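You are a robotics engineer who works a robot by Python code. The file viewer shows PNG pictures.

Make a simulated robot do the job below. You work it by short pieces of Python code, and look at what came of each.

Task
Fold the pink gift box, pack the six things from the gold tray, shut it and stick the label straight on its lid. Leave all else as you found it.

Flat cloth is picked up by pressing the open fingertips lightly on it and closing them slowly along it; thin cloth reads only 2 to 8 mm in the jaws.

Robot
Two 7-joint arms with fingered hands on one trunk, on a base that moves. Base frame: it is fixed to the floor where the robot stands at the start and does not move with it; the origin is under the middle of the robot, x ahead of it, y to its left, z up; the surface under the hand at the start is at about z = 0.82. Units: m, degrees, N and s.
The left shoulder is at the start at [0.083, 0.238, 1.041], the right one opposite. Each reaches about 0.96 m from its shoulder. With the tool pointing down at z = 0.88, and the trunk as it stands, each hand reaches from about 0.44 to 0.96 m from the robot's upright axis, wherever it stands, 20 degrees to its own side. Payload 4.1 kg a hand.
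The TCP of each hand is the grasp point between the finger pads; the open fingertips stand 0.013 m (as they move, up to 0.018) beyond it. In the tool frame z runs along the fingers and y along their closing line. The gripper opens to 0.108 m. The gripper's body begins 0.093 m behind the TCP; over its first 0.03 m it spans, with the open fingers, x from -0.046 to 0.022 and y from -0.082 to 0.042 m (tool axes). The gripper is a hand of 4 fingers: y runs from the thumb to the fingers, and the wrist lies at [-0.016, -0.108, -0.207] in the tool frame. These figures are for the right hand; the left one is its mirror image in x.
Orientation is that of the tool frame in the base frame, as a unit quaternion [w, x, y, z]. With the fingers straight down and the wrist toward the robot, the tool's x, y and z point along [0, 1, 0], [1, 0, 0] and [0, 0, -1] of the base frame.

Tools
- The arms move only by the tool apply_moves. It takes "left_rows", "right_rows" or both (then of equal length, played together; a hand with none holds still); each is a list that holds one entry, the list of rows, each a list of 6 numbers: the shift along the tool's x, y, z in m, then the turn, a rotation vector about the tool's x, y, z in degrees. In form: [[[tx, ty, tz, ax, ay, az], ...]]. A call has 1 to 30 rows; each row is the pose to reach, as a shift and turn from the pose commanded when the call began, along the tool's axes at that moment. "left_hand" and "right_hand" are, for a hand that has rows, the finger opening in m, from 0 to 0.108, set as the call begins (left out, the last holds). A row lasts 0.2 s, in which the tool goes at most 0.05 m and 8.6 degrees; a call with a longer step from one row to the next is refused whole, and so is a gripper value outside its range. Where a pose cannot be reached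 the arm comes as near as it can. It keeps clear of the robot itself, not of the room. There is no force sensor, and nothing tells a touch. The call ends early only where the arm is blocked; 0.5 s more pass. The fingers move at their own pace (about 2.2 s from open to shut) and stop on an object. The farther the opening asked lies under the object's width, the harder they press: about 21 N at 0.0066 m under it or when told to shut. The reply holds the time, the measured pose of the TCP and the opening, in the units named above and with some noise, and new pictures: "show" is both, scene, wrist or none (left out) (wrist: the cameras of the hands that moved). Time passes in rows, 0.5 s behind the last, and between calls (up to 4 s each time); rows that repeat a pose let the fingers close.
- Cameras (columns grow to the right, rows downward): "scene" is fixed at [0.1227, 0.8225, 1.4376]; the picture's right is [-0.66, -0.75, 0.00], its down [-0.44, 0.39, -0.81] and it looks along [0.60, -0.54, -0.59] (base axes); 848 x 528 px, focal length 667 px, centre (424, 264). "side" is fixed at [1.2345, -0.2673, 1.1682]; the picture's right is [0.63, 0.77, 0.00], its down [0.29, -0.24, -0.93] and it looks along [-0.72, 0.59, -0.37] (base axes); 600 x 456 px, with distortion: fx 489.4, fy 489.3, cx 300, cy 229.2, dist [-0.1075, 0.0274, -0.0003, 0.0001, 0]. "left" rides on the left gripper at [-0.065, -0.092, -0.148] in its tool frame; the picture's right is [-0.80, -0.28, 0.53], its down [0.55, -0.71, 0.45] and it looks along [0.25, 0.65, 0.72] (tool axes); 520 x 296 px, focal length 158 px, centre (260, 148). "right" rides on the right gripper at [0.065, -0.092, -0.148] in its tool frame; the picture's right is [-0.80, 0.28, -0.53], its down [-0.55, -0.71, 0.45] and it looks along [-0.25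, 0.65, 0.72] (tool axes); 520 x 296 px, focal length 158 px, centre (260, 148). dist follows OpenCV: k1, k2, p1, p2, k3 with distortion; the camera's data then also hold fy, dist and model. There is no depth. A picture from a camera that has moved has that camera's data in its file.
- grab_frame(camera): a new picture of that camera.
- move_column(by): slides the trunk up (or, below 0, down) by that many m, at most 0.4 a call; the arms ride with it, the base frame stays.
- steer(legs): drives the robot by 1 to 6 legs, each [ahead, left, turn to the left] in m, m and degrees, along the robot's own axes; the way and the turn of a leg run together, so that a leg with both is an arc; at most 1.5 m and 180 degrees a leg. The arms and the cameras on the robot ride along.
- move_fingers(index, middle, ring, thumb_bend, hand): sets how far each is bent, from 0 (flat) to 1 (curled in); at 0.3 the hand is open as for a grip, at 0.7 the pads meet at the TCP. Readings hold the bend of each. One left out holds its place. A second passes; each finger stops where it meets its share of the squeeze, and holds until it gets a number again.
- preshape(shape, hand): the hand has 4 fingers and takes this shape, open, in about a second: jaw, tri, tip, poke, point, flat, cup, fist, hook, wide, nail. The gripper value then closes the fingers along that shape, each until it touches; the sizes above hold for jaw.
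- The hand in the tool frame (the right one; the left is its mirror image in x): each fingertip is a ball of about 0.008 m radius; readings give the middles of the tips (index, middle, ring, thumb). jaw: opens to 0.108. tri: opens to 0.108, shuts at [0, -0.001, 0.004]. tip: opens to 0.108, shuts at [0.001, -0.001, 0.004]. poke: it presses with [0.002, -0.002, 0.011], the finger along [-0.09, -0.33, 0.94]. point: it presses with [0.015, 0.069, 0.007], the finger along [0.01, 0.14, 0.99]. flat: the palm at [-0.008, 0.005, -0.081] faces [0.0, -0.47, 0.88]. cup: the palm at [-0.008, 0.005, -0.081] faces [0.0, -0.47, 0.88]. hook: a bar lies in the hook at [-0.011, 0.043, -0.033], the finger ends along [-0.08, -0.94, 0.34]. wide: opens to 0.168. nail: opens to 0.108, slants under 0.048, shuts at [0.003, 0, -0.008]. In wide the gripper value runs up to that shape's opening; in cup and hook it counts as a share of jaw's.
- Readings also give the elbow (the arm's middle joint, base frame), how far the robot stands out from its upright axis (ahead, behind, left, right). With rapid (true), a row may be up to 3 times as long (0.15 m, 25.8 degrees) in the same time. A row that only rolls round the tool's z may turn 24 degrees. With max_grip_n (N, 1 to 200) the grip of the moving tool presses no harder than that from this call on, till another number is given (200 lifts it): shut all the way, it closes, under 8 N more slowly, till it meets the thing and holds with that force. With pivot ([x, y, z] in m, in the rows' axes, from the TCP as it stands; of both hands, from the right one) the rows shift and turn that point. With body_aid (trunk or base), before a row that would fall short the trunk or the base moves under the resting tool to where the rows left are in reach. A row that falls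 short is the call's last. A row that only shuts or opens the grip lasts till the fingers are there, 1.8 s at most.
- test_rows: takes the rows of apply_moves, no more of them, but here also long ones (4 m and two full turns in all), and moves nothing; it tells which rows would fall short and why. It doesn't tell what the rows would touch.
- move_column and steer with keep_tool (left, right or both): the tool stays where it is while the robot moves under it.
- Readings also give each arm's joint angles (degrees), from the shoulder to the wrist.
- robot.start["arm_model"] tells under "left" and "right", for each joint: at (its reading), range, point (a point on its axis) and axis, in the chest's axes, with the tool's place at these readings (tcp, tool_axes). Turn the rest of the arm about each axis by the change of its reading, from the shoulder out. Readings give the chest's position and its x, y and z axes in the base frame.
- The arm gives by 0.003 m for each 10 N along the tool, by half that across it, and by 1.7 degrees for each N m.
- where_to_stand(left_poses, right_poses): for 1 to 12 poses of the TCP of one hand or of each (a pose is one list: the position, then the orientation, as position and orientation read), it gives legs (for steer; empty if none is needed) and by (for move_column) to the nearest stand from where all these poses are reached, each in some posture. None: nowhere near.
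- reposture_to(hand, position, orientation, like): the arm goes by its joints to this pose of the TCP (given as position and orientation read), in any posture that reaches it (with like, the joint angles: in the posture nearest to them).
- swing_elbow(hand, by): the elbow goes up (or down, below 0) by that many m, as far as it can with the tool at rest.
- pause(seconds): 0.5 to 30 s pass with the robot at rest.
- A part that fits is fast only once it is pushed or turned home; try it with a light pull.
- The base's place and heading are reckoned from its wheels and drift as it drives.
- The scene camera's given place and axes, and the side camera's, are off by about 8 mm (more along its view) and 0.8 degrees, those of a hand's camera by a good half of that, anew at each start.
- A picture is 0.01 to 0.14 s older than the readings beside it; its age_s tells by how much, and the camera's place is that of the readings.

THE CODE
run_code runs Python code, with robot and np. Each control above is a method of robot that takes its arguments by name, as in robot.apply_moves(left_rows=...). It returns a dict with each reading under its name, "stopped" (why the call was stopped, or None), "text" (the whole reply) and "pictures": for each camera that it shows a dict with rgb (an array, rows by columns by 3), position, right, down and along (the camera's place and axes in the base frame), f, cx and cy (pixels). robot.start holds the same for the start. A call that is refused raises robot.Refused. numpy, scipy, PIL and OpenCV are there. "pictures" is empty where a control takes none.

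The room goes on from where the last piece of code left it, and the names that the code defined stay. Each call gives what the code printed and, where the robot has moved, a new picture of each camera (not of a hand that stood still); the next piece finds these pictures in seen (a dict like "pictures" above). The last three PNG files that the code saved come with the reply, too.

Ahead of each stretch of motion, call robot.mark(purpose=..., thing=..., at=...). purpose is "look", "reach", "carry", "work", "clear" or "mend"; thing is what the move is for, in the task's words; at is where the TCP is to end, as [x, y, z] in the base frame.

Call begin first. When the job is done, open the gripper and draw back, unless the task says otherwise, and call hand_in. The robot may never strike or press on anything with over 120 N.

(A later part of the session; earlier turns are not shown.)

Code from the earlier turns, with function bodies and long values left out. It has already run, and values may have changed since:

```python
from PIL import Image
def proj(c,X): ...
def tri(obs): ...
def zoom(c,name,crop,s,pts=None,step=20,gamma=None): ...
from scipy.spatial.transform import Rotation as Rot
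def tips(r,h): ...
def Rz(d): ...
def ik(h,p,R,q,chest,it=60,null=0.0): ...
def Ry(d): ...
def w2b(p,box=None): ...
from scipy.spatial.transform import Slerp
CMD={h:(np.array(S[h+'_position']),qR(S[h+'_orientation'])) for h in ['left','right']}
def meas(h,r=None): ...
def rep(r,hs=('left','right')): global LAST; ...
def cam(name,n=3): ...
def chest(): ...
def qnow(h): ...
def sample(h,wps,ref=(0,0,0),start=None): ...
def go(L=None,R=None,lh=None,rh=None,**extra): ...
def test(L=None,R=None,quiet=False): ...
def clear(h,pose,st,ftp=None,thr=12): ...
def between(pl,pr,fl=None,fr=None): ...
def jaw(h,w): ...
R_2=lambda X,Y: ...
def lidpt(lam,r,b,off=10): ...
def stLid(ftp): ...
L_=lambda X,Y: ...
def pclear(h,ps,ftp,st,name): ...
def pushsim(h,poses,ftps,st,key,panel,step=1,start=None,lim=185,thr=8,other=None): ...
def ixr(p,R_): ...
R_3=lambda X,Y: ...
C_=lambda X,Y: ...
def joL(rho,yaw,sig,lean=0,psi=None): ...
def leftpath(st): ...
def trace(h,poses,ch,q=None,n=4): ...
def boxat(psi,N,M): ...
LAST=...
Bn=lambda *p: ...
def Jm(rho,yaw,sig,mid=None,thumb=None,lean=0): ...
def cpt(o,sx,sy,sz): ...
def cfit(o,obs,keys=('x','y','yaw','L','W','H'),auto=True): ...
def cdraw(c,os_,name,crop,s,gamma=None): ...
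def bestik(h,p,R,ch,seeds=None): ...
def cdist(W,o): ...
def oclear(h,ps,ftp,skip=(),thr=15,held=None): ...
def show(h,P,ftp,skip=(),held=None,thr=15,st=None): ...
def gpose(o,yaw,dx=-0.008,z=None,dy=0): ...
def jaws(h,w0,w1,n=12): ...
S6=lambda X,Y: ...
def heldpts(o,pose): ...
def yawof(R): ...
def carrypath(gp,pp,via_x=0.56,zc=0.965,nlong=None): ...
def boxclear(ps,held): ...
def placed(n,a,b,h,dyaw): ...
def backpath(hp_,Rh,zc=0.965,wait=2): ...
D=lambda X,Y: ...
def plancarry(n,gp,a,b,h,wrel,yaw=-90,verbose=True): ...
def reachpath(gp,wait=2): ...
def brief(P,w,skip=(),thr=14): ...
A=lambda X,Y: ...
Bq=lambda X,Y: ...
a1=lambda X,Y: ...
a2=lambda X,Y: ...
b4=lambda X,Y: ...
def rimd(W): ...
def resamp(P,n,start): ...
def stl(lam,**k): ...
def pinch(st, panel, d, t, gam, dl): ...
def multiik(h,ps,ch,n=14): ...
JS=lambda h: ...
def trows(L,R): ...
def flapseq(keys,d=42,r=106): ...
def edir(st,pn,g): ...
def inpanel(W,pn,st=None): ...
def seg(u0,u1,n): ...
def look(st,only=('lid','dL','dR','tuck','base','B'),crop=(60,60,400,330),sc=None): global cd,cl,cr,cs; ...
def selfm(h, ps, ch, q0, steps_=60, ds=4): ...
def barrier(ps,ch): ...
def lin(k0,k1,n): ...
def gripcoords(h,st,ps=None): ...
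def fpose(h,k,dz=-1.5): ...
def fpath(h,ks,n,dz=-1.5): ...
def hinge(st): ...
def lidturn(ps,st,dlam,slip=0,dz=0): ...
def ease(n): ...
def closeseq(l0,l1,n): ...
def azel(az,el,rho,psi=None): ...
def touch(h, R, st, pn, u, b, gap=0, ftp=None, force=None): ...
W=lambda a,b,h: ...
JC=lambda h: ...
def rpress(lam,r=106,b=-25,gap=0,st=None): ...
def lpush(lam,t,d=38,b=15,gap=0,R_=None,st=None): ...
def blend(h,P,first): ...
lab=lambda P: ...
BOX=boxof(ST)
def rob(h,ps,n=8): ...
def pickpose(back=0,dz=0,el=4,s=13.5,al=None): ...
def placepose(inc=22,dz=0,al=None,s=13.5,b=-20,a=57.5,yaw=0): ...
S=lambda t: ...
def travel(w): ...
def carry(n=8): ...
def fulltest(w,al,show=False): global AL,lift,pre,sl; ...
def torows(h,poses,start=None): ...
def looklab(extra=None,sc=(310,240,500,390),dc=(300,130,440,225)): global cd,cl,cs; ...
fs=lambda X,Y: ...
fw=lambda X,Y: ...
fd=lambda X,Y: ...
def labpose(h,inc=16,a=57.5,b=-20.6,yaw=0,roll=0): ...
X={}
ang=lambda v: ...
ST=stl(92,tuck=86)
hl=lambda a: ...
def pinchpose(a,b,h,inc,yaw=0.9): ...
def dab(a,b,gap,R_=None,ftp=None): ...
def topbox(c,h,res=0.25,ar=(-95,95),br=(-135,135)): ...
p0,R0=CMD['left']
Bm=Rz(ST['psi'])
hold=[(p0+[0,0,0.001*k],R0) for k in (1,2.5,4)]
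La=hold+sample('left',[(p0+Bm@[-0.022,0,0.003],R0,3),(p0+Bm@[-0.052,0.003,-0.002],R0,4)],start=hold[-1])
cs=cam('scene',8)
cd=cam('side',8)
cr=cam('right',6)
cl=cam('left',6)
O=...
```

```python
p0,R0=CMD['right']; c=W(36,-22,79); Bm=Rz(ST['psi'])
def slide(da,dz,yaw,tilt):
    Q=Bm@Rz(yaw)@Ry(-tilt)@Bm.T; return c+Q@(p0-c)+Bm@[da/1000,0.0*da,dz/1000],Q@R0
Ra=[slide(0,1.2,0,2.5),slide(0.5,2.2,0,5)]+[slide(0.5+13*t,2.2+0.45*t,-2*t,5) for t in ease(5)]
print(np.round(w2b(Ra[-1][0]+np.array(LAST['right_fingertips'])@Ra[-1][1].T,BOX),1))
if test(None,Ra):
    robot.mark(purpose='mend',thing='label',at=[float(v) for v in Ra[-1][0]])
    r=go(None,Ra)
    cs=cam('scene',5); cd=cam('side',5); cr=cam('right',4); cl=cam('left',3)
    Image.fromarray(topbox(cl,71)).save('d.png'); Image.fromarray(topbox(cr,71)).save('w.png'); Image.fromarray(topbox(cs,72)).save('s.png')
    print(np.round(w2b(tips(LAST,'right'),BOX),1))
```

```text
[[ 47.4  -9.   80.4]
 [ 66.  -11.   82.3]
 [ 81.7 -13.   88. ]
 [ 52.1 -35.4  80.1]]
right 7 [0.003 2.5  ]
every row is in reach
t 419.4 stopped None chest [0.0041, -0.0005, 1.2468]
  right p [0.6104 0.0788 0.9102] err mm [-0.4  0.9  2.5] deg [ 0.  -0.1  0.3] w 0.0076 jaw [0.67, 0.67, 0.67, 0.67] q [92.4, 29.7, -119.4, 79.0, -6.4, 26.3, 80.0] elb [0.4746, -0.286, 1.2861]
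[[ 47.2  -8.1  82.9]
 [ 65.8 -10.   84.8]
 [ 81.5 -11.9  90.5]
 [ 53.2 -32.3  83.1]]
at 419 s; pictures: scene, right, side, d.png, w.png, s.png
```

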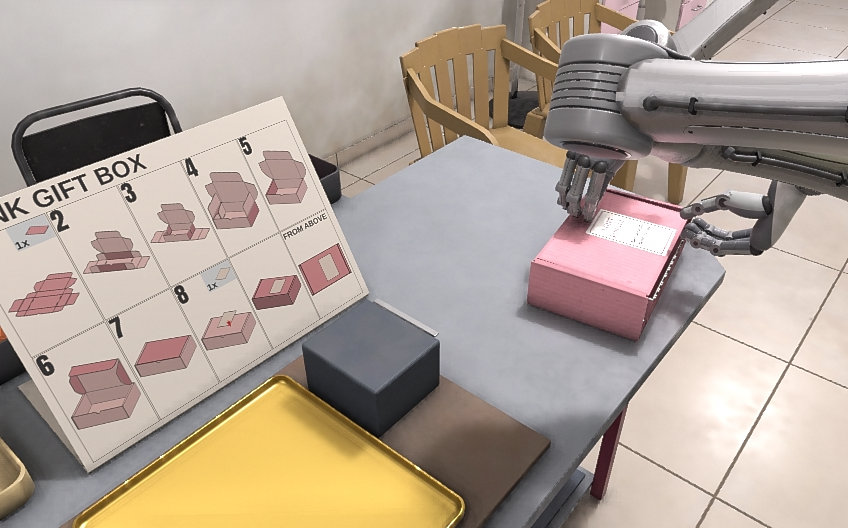

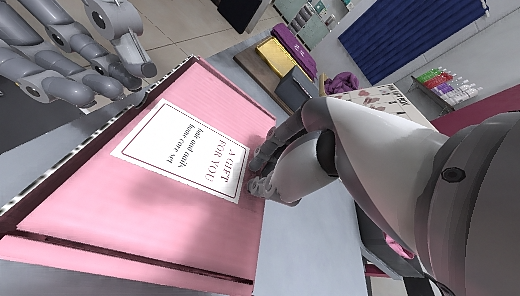

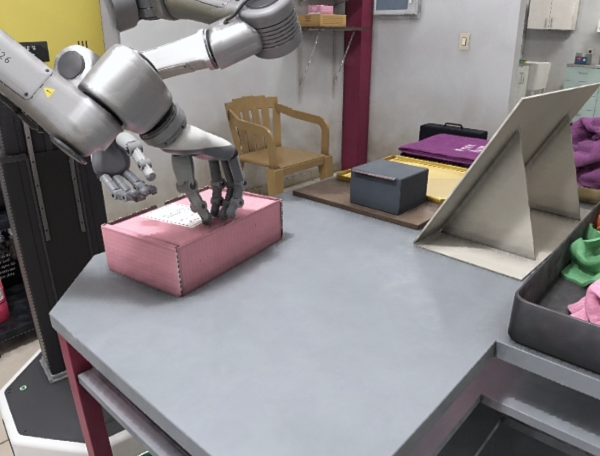

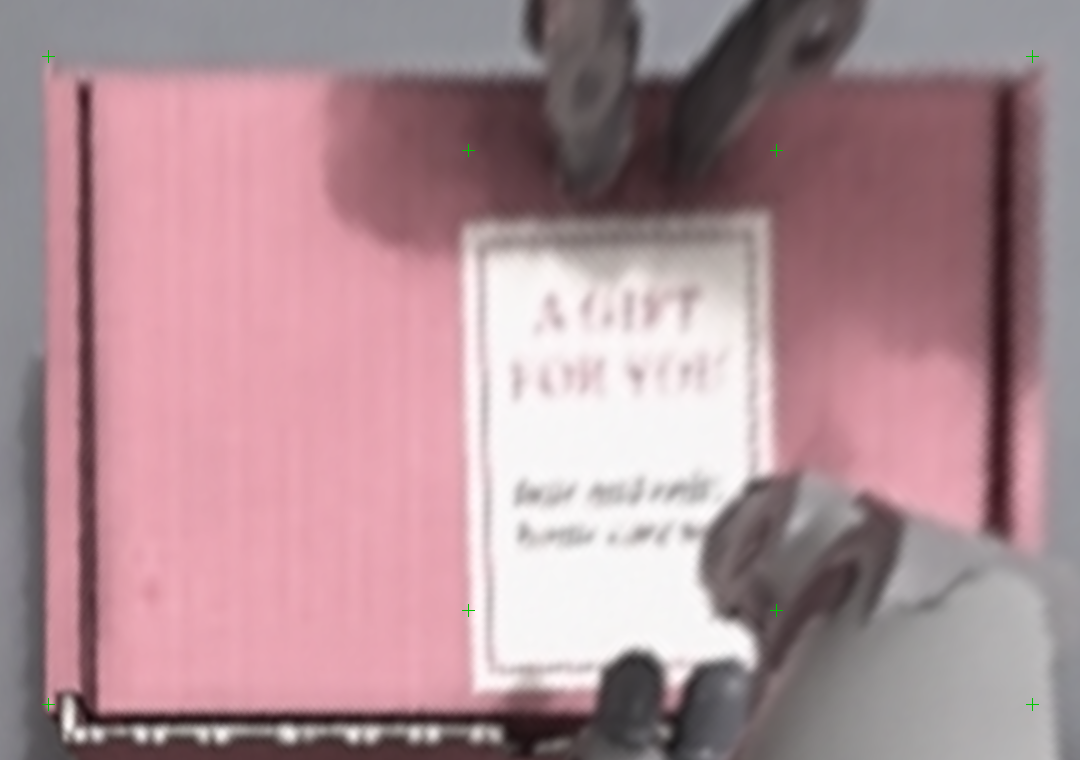

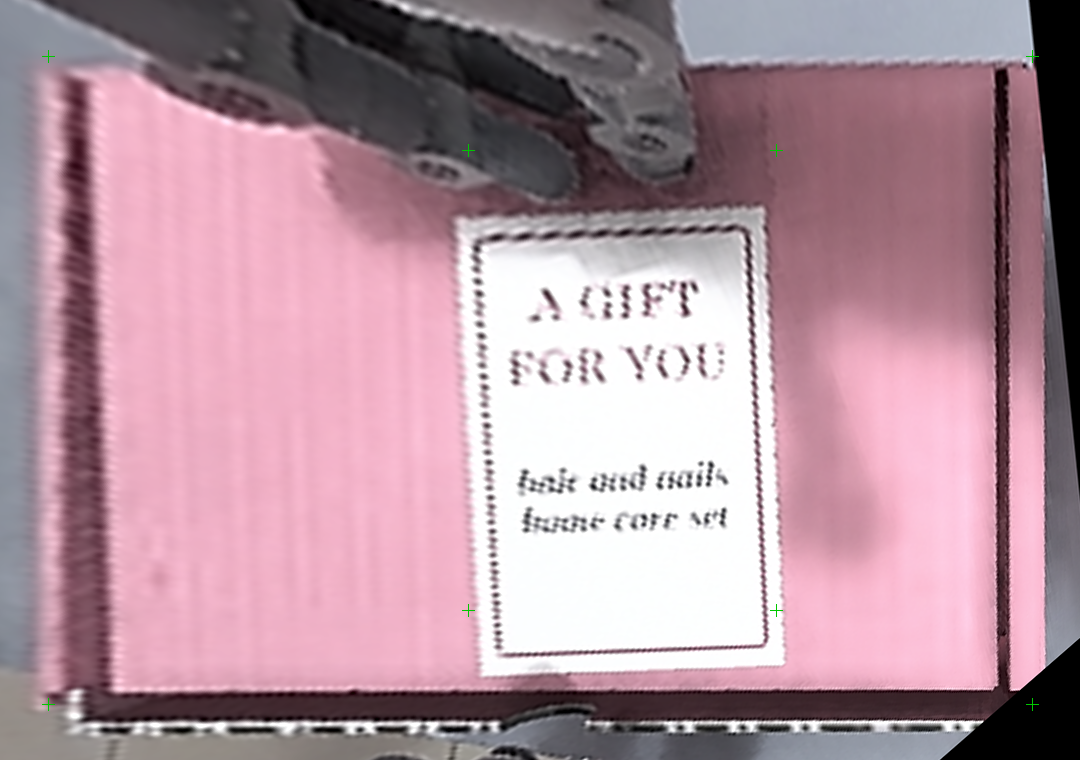

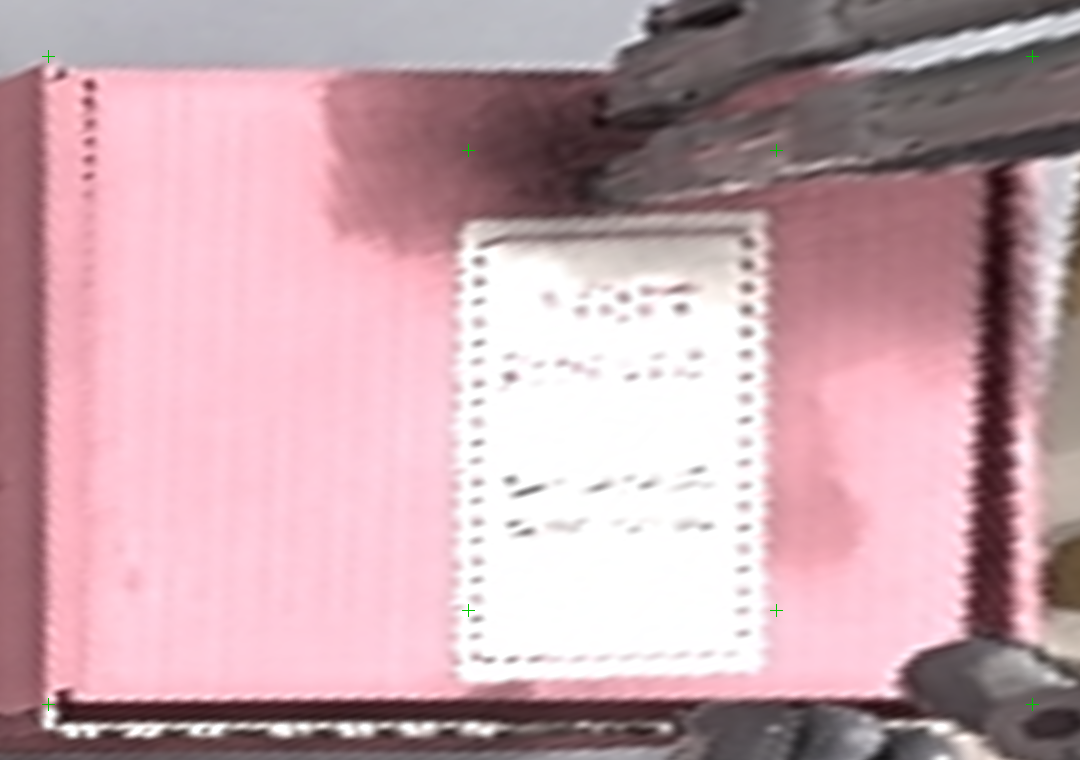

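```python
cs=cam('scene',8); cd=cam('side',10); cr=cam('right',8); cl=cam('left',8)
T=tips(LAST,'right'); G=np.array([W(*w2b(t[None],BOX)[0][:2],hl(w2b(t[None],BOX)[0][0])[2]) for t in T])
zoom(cd,'d.png',(165,180,255,245),12,pts=proj(cd,np.vstack([T,G])),step=10,gamma=0.8)
zoom(cr,'w.png',(220,135,300,215),12,pts=proj(cr,np.vstack([T,G])),step=10,gamma=0.7)
zoom(cl,'s.png',(275,175,355,245),12,pts=proj(cl,np.vstack([T,G])),step=10,gamma=0.7)
```

```text
at 419 s; pictures: d.png, w.png, s.png
```

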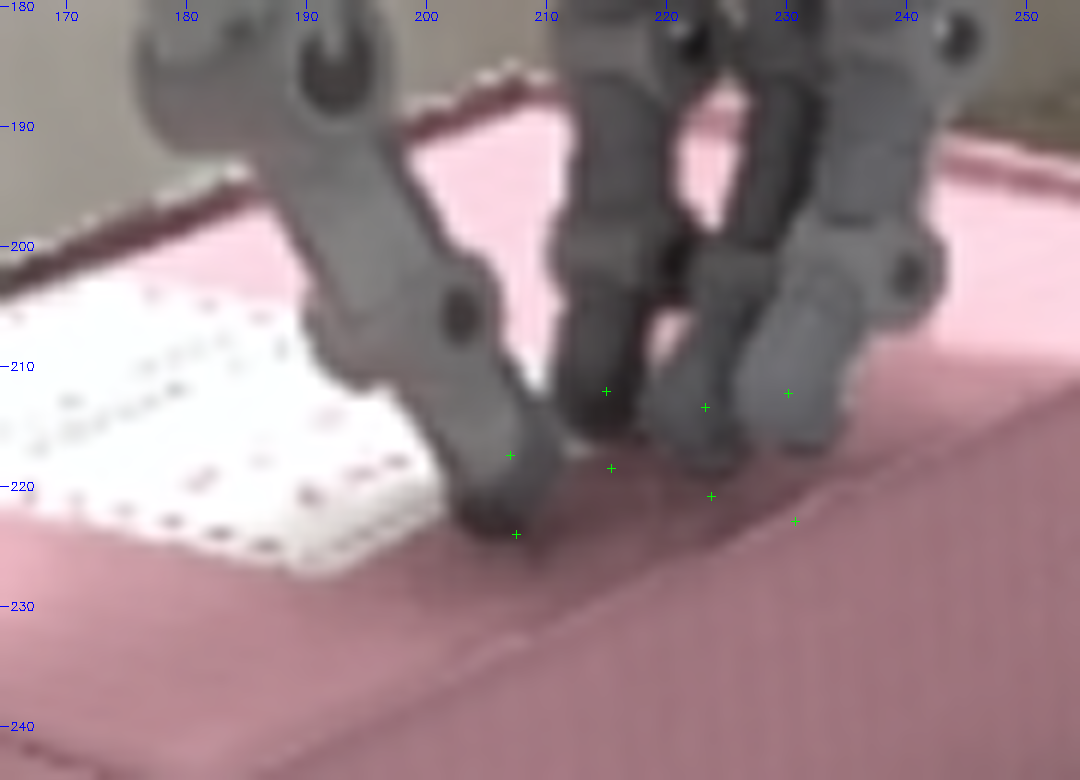

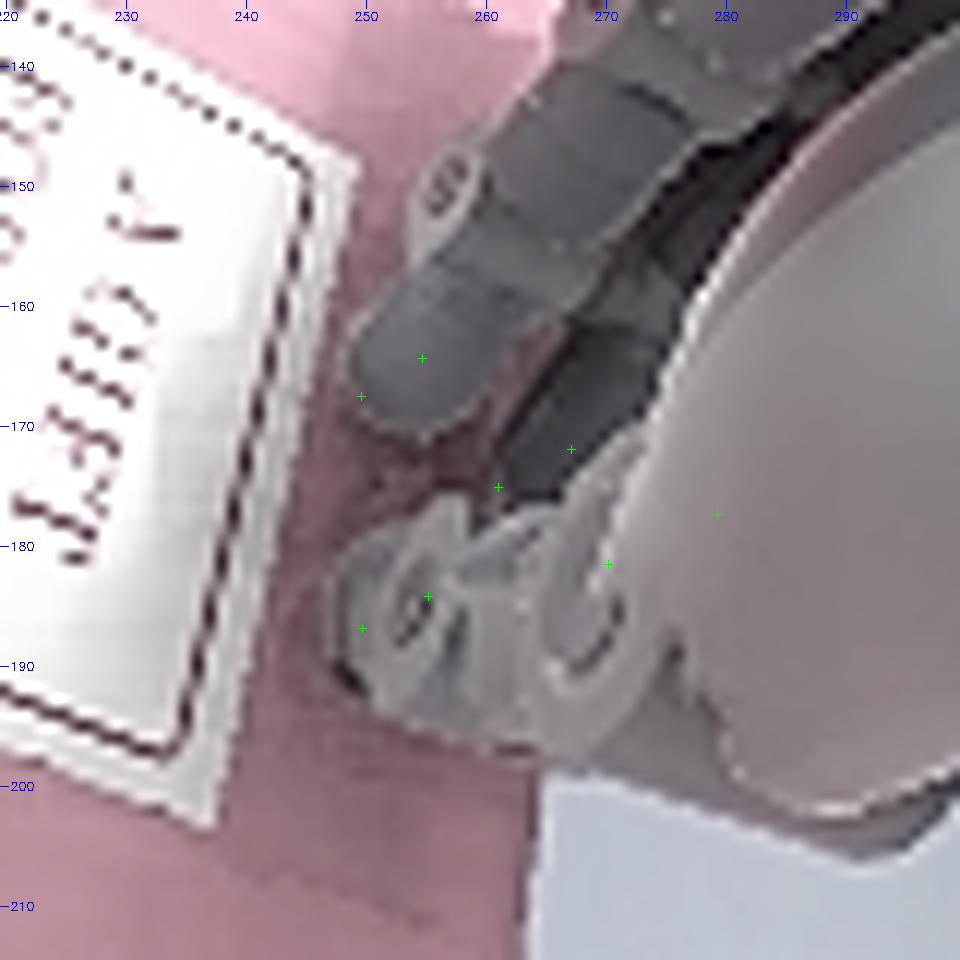

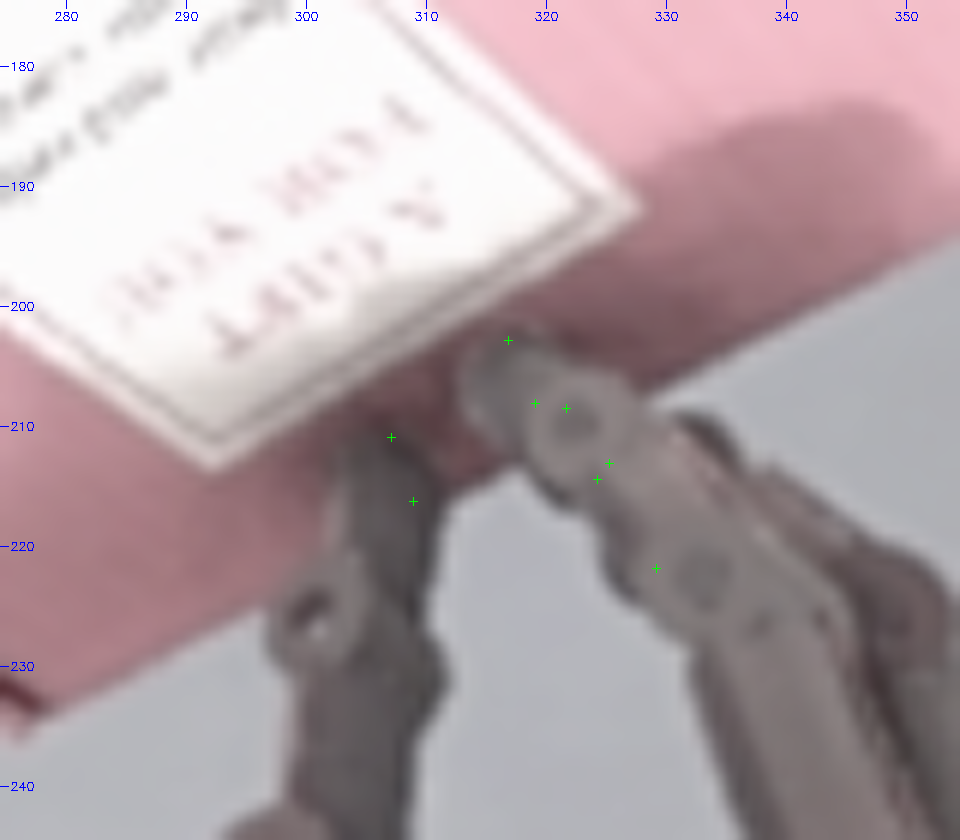

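```python
JL=np.array(LAST['left_fingertips'])
def lhold(gap,el=45,a=-18,b=88,az=-7):
    R_=azel(az,el,180); T=(JL[:3]@R_.T)@Rz(ST['psi'])*1000; hh=max(hl(a+t[0])[2]+8-t[2] for t in T); return W(a,b,hh+gap),R_
for el,az in ((40,-7),(45,-7),(50,-7),(45,-20)):
    ps=lhold(0,el,az=az); q,e,mg=ik('left',*ps,qnow('left'),chest(),it=80,null=0.05)
    print(el,az,np.round(q).astype(int),round(mg),np.round(w2b(ps[0]+JL@ps[1].T,BOX)).tolist(),clear('left',ps,ST,JL,8))
RF=azel(88,88,0); FT=np.array([[0.016,0.112,-0.022],[-0.009,0.115,-0.02],[-0.034,0.108,-0.026]])
for a,b in ((10,-20),(20,14),(-50,14),(-50,-55),(20,-55)):
    ps=(W(a,b,79)-RF@FT[1],RF); q,e,mg=ik('right',*ps,qnow('right'),chest(),it=80,null=0.05); print(a,b,np.round(q).astype(int),round(e*1000),round(mg))
```

```text
40 -7 [ 74  53 -98 138  53 -77 -63] 6 [[-21.0, 97.0, 78.0], [-24.0, 79.0, 79.0], [-30.0, 62.0, 81.0], [-7.0, 86.0, 101.0]] middle/F 3, ring/F 6, index/lid 0, middle/lid 1, ring/lid 3, middle/tuck 6
45 -7 [ 75  54 -95 136  61 -74 -67] 8 [[-22.0, 97.0, 78.0], [-25.0, 79.0, 79.0], [-31.0, 62.0, 81.0], [-6.0, 86.0, 100.0]] middle/F 6, index/lid 0, middle/lid 1, ring/lid 4
50 -7 [ 76  55 -94 133  69 -73 -72] 11 [[-24.0, 97.0, 78.0], [-26.0, 79.0, 79.0], [-32.0, 62.0, 82.0], [-5.0, 86.0, 98.0]] index/lid 0, middle/lid 1, ring/lid 4
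45 -20 [ 76  57 -97 137  60 -71 -80] 7 [[-20.0, 98.0, 78.0], [-27.0, 81.0, 79.0], [-37.0, 65.0, 81.0], [-7.0, 84.0, 100.0]] middle/F 7, index/lid 0, middle/lid 2, ring/lid 4, index/dL 8
10 -20 [  80   41 -109   77  -29   42   86] 0 38
20 14 [  82   37 -110   75  -28   41   88] 0 37
-50 14 [  83   44 -114   92  -31   31   90] 0 33
-50 -55 [  79   51 -109   88  -33   39   86] 0 38
20 -55 [  78   43 -107   72  -29   47   83] 0 40
at 419 s; pictures: none, as the robot has not moved
```

```python
ph=lhold(-2.5,el=52,a=-8,b=90); s_=Slerp([0,1],Rot.from_matrix([CMD['left'][1],ph[1]]))
La=sample('left',[(W(-62,30,126),s_(0.3).as_matrix(),4),(W(-14,84,112),s_(0.92).as_matrix(),4),(ph[0],ph[1],4)])
s2_=Slerp([0,1],Rot.from_matrix([CMD['right'][1],RF]))
Ra=sample('right',[(CMD['right'][0]+Rz(ST['psi'])@[-0.002,-0.006,0.018],s2_(0.2).as_matrix(),3),(W(22,-122,104),RF,6)])
for a,b in zip(La,Ra+[Ra[-1]]*3): print(np.round(w2b(a[0][None],BOX)[0]),clear('left',a,ST,JL,10),'|',clear('right',b,ST,None,10),between(a,b))
if test(La,Ra):
    robot.mark(purpose='reach',thing='lid of the pink gift box',at=[float(v) for v in ph[0]])
    r=go(La,Ra)
    r=robot.preshape(shape='flat',hand='right'); rep(r)
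    print(LAST['right_fingertips'],np.round(w2b(tips(LAST,'right'),BOX),1),np.round(w2b(tips(LAST,'left'),BOX),1))
```

```text
[-86.  -6. 116.]  | index/lid 8, middle/lid 9, thumb/lid 8 102
[-79.   6. 122.]  |  94
[-71.  18. 125.]  |  86
[-62.  30. 126.]  |  80
[-50.  45. 125.]  |  79
[-35.  62. 121.]  |  90
[-21.  76. 117.]  |  104
[-14.  84. 112.]  |  123
[-12.  86. 107.]  |  142
[-10.  88. 101.]  |  143
[-8. 90. 95.] index/lid 4, middle/lid 6, ring/lid 9 |  142
[-8. 90. 88.] index/lid -2, middle/lid -1, ring/lid 2, index/dL 5, index/sL 8, index/iL 8 |  140
left 12 [0.023 4.846]
right 12 [0.025 1.007]
every row is in reach
t 422.2 stopped None chest [0.0045, -0.0002, 1.2452]
  left p [0.5156 0.1656 0.9126] err mm [-1.9  0.9  1.4] deg [-0.1  0.2 -0. ] w 0.0115 jaw [0.66, 0.69, 0.66, 0.65] q [78.8, 55.6, -94.9, 132.1, 73.1, -70.3, -74.1] elb [0.4019, 0.4579, 1.2639]
  right p [ 0.6114 -0.0265  0.9275] err mm [0.6 1.4 0.1] deg [ 0.1 -0.1 -0.2] w 0.0059 jaw [0.67, 0.67, 0.67, 0.68] q [93.8, 39.0, -122.9, 79.5, -8.5, 40.2, 76.5] elb [0.453, -0.3403, 1.3111]
t 423.1 stopped None chest [0.0049, -0.0, 1.245]
  left p [0.516  0.1659 0.913 ] err mm [-1.5  1.2  1.8] deg [-0.1  0.2 -0. ] w 0.0124 jaw [0.66, 0.67, 0.66, 0.65] q [78.9, 55.7, -94.8, 132.1, 73.3, -70.2, -74.3] elb [0.4019, 0.4579, 1.2639]
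  right p [ 0.6118 -0.0263  0.9273] err mm [ 1.   1.6 -0.1] deg [ 0.1 -0.1 -0.2] w 0.1035 flat [0.03, 0.02, 0.03, 0.73] q [93.8, 39.0, -122.9, 79.5, -8.5, 40.2, 76.5] elb [0.4568, -0.3422, 1.3058]
[[0.0131, 0.1007, -0.0232], [-0.0114, 0.1107, -0.0163], [-0.0348, 0.1008, -0.02], [0.0145, 0.0505, -0.0279]] [[ 14.  -20.5 130.7]
 [ 38.9 -11.2 124.2]
 [ 61.9 -22.1 127.6]
 [ 10.7 -70.7 133.6]] [[-15.8 101.4  77.3]
 [-17.8  81.9  79.5]
 [-23.2  65.4  81.4]
 [  3.9  89.6  97.1]]
at 423 s; pictures: scene, right, left, side
```

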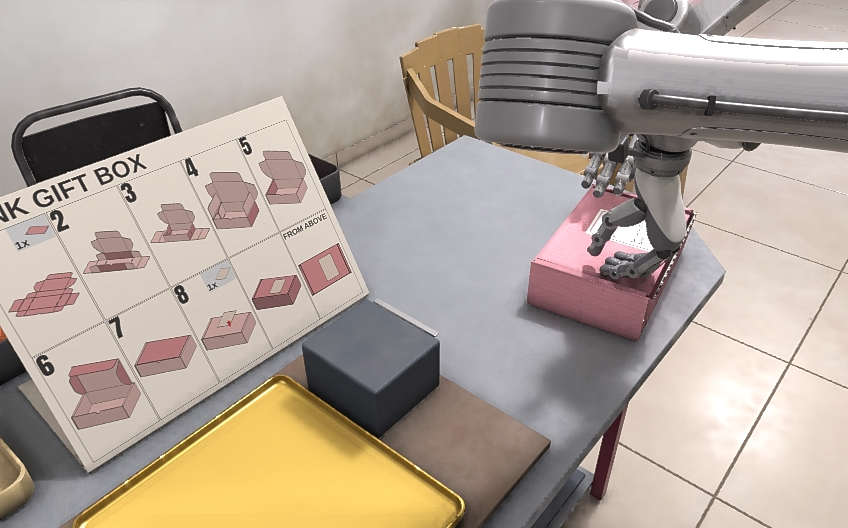

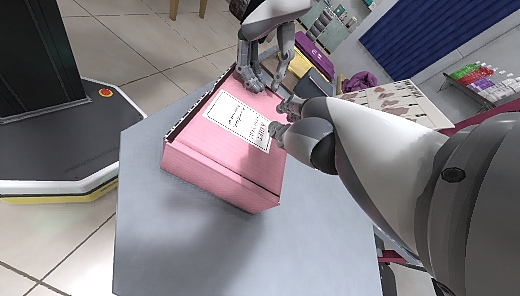

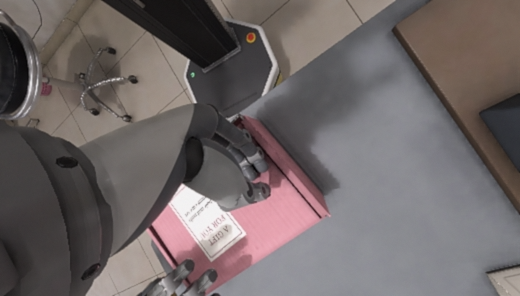

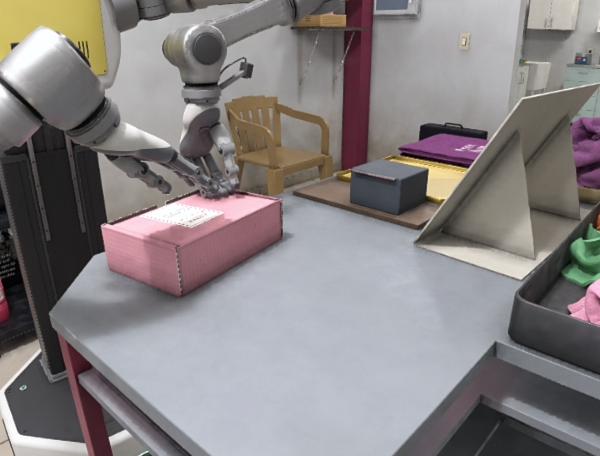

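```python
FT=np.array(LAST['right_fingertips'])
def gaps(R_):
    T=(FT@R_.T)@Rz(ST['psi'])*1000; g=np.array([t[2]-hl(t[0])[2] for t in T]); return T,g-g.min()
for el in (88,85,82):
    for lean in (0,4,6):
        R_=Rz(ST['psi'])@Ry(-lean)@azel(90,el,0,psi=0); print(el,lean,np.round(gaps(R_)[1],1))
RF=Rz(ST['psi'])@Ry(-6)@azel(90,85,0,psi=0)
def flat(a,b,gap,yaw=0):
    R_=Rz(yaw)@RF; return W(a,b,hl(a)[2]+0.7+8+gap)-R_@FT[1],R_
f0=flat(8,-15,-5)
Ra=sample('right',[(flat(8,-15,10)[0],RF,4),(f0[0],RF,4)])
print(between(CMD['left'],f0),clear('right',f0,ST,None,10))
if test(None,Ra):
    robot.mark(purpose='reach',thing='label',at=[float(v) for v in f0[0]])
    r=go(None,Ra)
    cs=cam('scene',3); cd=cam('side',5); cr=cam('right',4); cl=cam('left',4)
    zoom(cd,'d.png',(85,140,295,280),5); Image.fromarray(topbox(cr,71)).save('w.png'); Image.fromarray(topbox(cl,71)).save('s.png')
    print(LAST['right_fingertips'],np.round(w2b(tips(LAST,'right'),BOX),1))
```

```text
88 0 [ 7.4  0.   2.5 10.4]
88 4 [5.7 0.  4.2 8.6]
88 6 [4.8 0.  5.  7.7]
85 0 [6.9 0.  2.  7.2]
85 4 [5.1 0.  3.6 5.4]
85 6 [4.3 0.  4.5 4.5]
82 0 [6.3 0.  1.5 4. ]
82 4 [4.6 0.  3.1 2.2]
82 6 [3.7 0.  3.9 1.3]
69 index/lid 0, middle/lid -4, ring/lid 0, thumb/lid 0
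right 8 [0.016 1.761]
every row is in reach
t 425.2 stopped None chest [0.005, -0.0001, 1.245]
  right p [ 0.5908 -0.0368  0.8714] err mm [ 0.9 -0.2  0.4] deg [-0.   0.2 -0.2] w 0.1035 flat [0.0, 0.0, 0.0, 0.3] q [84.9, 42.0, -118.5, 83.7, -11.6, 32.4, 67.1] elb [0.4462, -0.3776, 1.2601]
[[0.0135, 0.1038, -0.0267], [-0.0124, 0.1155, -0.0208], [-0.0348, 0.1054, -0.0265], [0.0136, 0.0544, -0.0299]] [[-16.5 -23.2  82.2]
 [  9.8 -11.1  79.9]
 [ 31.6 -21.7  87. ]
 [-16.6 -72.7  81. ]]
at 425 s; pictures: scene, right, side, d.png, w.png, s.png
```

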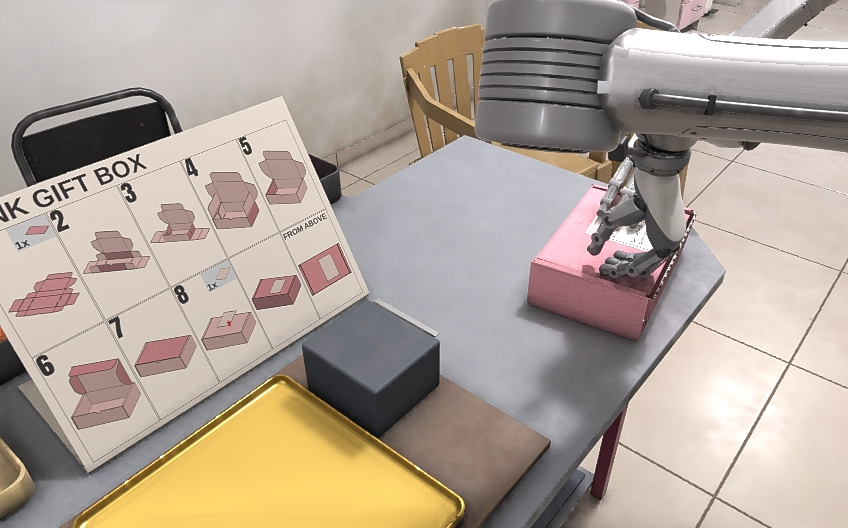

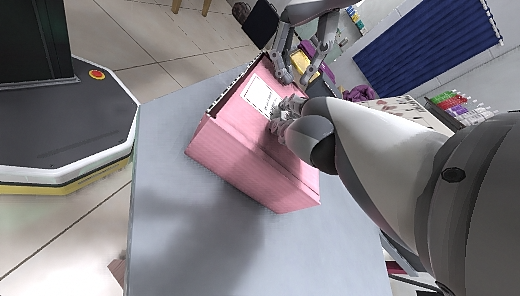

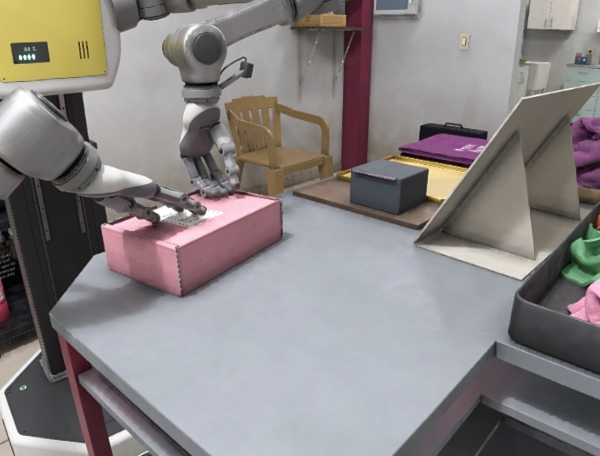

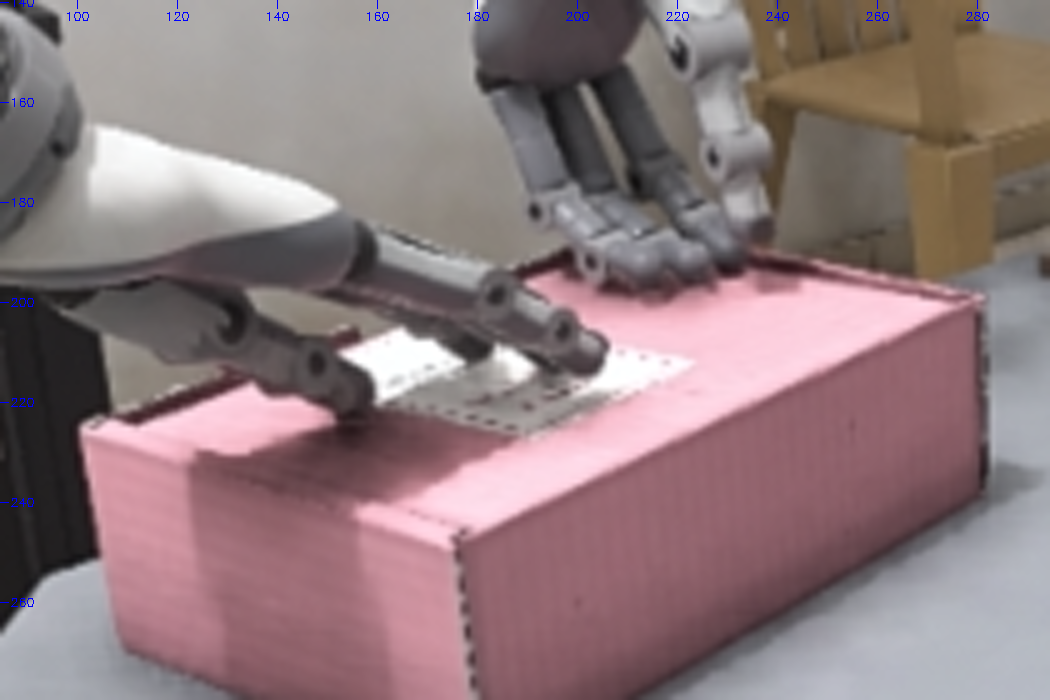

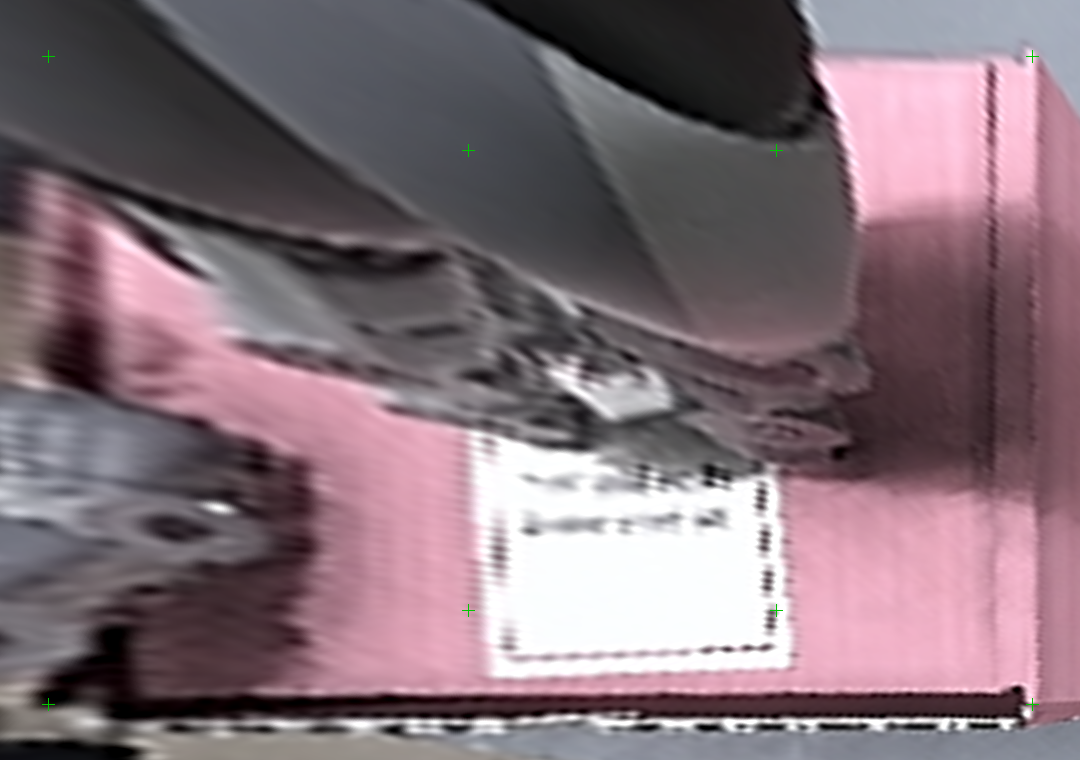

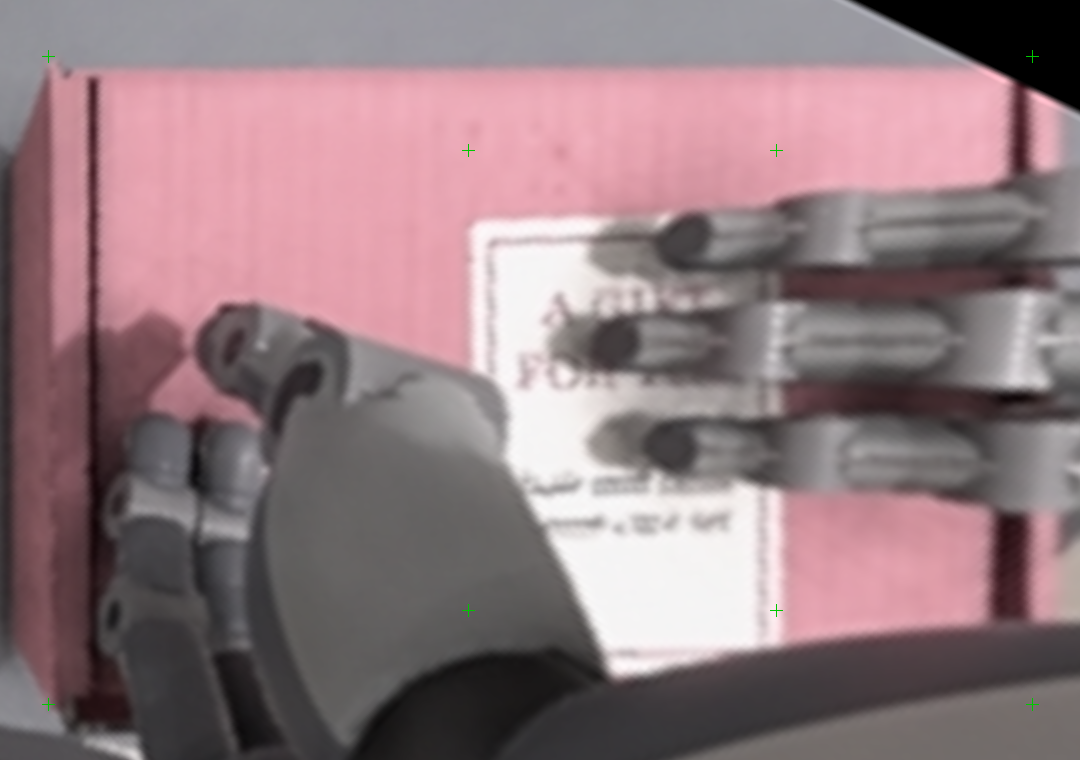

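```python
robot.mark(purpose='work',thing='label',at=[float(v) for v in CMD['right'][0]+Rz(ST['psi'])@[0.012,0,0]])
r=robot.move_fingers(index=0.03,middle=0.012,ring=0.047,hand='right'); rep(r,('right',))
print(LAST['right_fingertips'],np.round(w2b(tips(LAST,'right'),BOX),1))
cd=cam('side',5); cl=cam('left',4); zoom(cd,'d.png',(120,170,250,250),8); Image.fromarray(topbox(cl,71)).save('s.png')
```

```text
t 426.4 stopped None chest [0.0049, -0.0001, 1.245]
  right p [ 0.5906 -0.0368  0.8714] err mm [ 0.7 -0.2  0.4] deg [-0.2  0.2 -0.2] w 0.033 fingers [0.02, 0.0, 0.03, 0.3] q [84.9, 42.0, -118.5, 83.7, -11.6, 32.5, 67.1] elb [0.4492, -0.3779, 1.2597]
[[0.0116, 0.1013, -0.0228], [-0.0112, 0.1139, -0.0198], [-0.034, 0.1015, -0.0215], [0.0136, 0.0544, -0.0299]] [[-14.4 -25.2  78.1]
 [  8.6 -12.5  78.5]
 [ 31.1 -25.1  81.4]
 [-16.8 -72.6  80.9]]
at 426 s; pictures: scene, right, side, d.png, s.png
```

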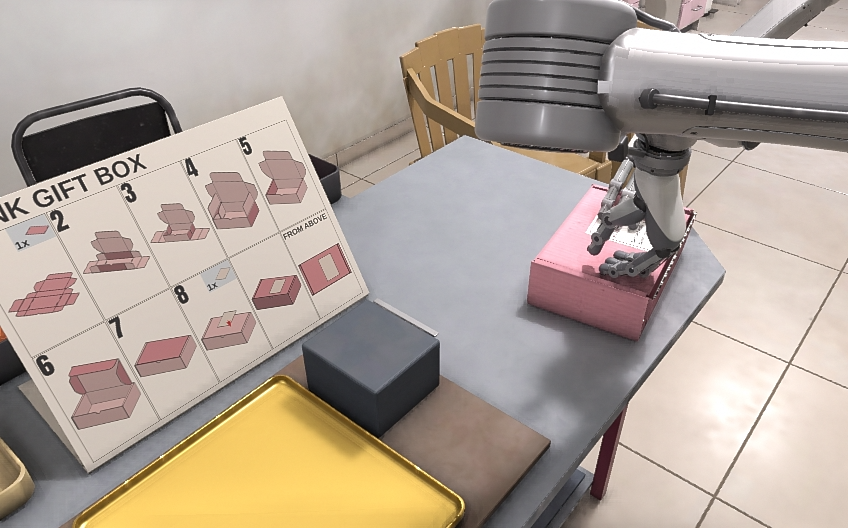

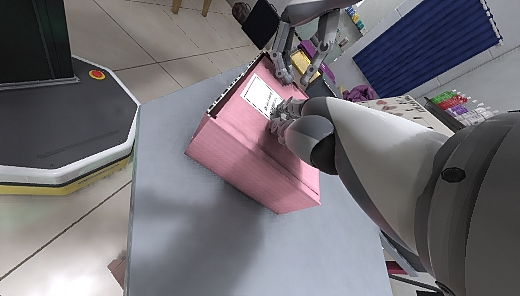

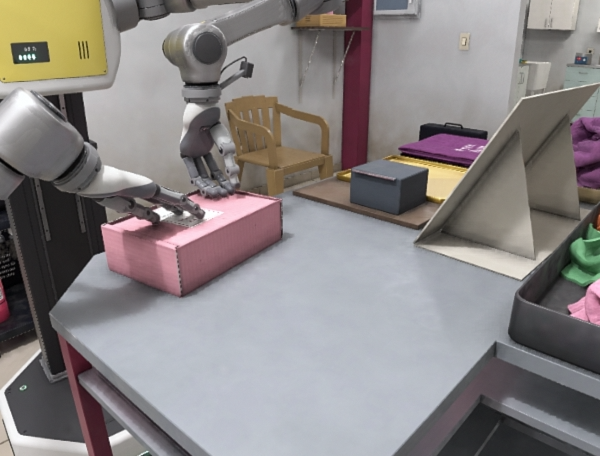

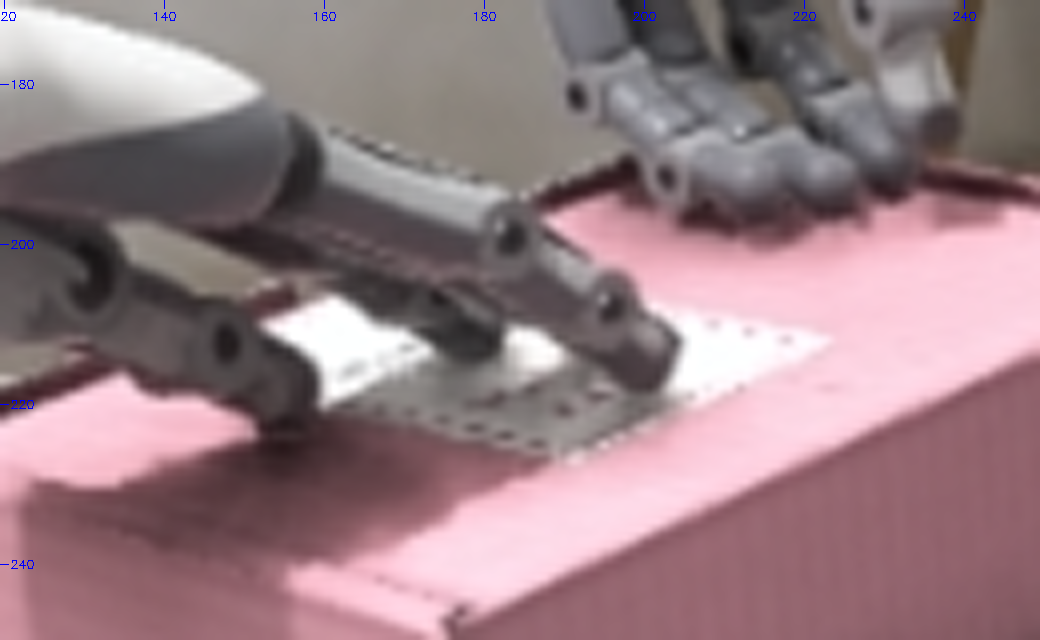

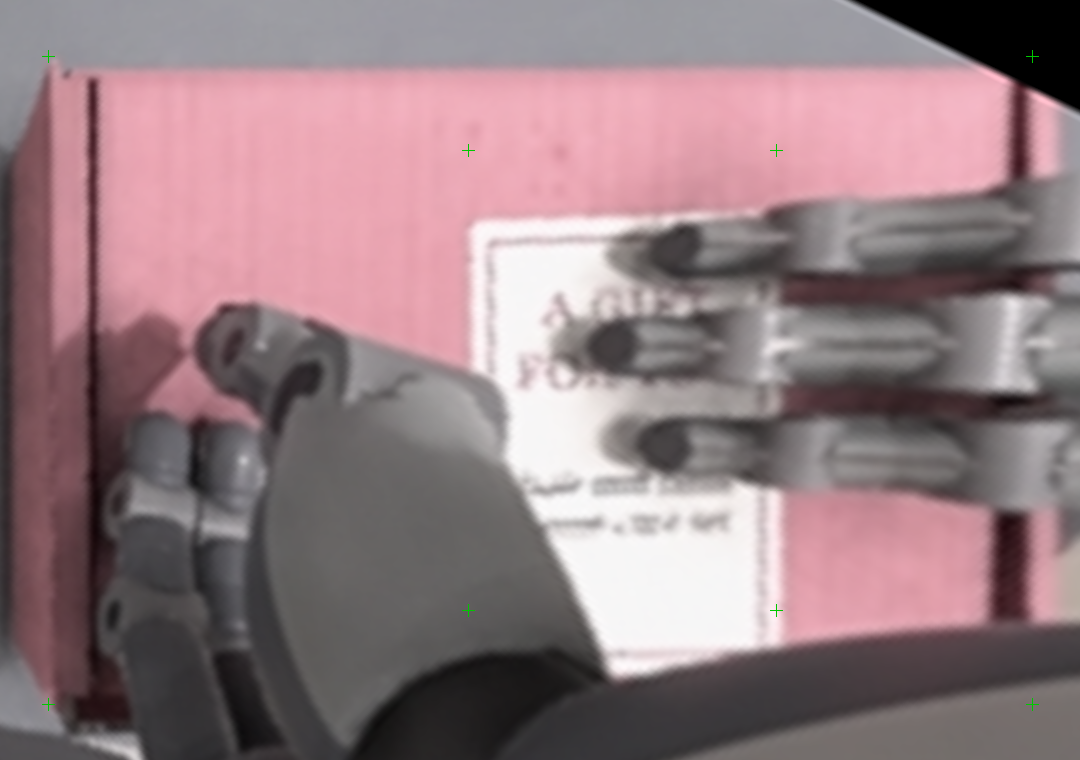

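```python
p0,R0=CMD['right']; c=W(8,-20,79)
Ra=[slide(0,-1.2,0,0)]+[slide(13.5*t,-1.2+0.45*t,-1.7*t,0) for t in ease(5)]
if test(None,Ra):
    r=go(None,Ra)
    print(LAST['right_fingertips'],np.round(w2b(tips(LAST,'right'),BOX),1))
    cd=cam('side',5); cl=cam('left',4); cr=cam('right',4); zoom(cd,'d.png',(85,140,295,280),5); Image.fromarray(topbox(cl,71)).save('s.png'); Image.fromarray(topbox(cr,71)).save('w.png')
```

```text
right 6 [0.002 0.405]
every row is in reach
t 428.1 stopped None chest [0.0047, -0.0, 1.245]
  right p [ 0.5993 -0.0324  0.8716] err mm [-0.4  0.8  1.3] deg [ 0.3  0.2 -0.1] w 0.0314 fingers [0.05, 0.0, 0.04, 0.7] q [84.6, 41.3, -118.0, 82.2, -10.7, 32.4, 67.7] elb [0.4486, -0.3726, 1.2581]
[[0.0126, 0.0987, -0.0213], [-0.0111, 0.1133, -0.0193], [-0.0336, 0.1013, -0.02], [0.0141, 0.0525, -0.0303]] [[ -2.9 -26.   77.1]
 [ 21.2 -12.   78.9]
 [ 43.2 -24.7  80.8]
 [ -6.4 -72.7  81.6]]
at 428 s; pictures: scene, right, side, d.png, s.png, w.png
```

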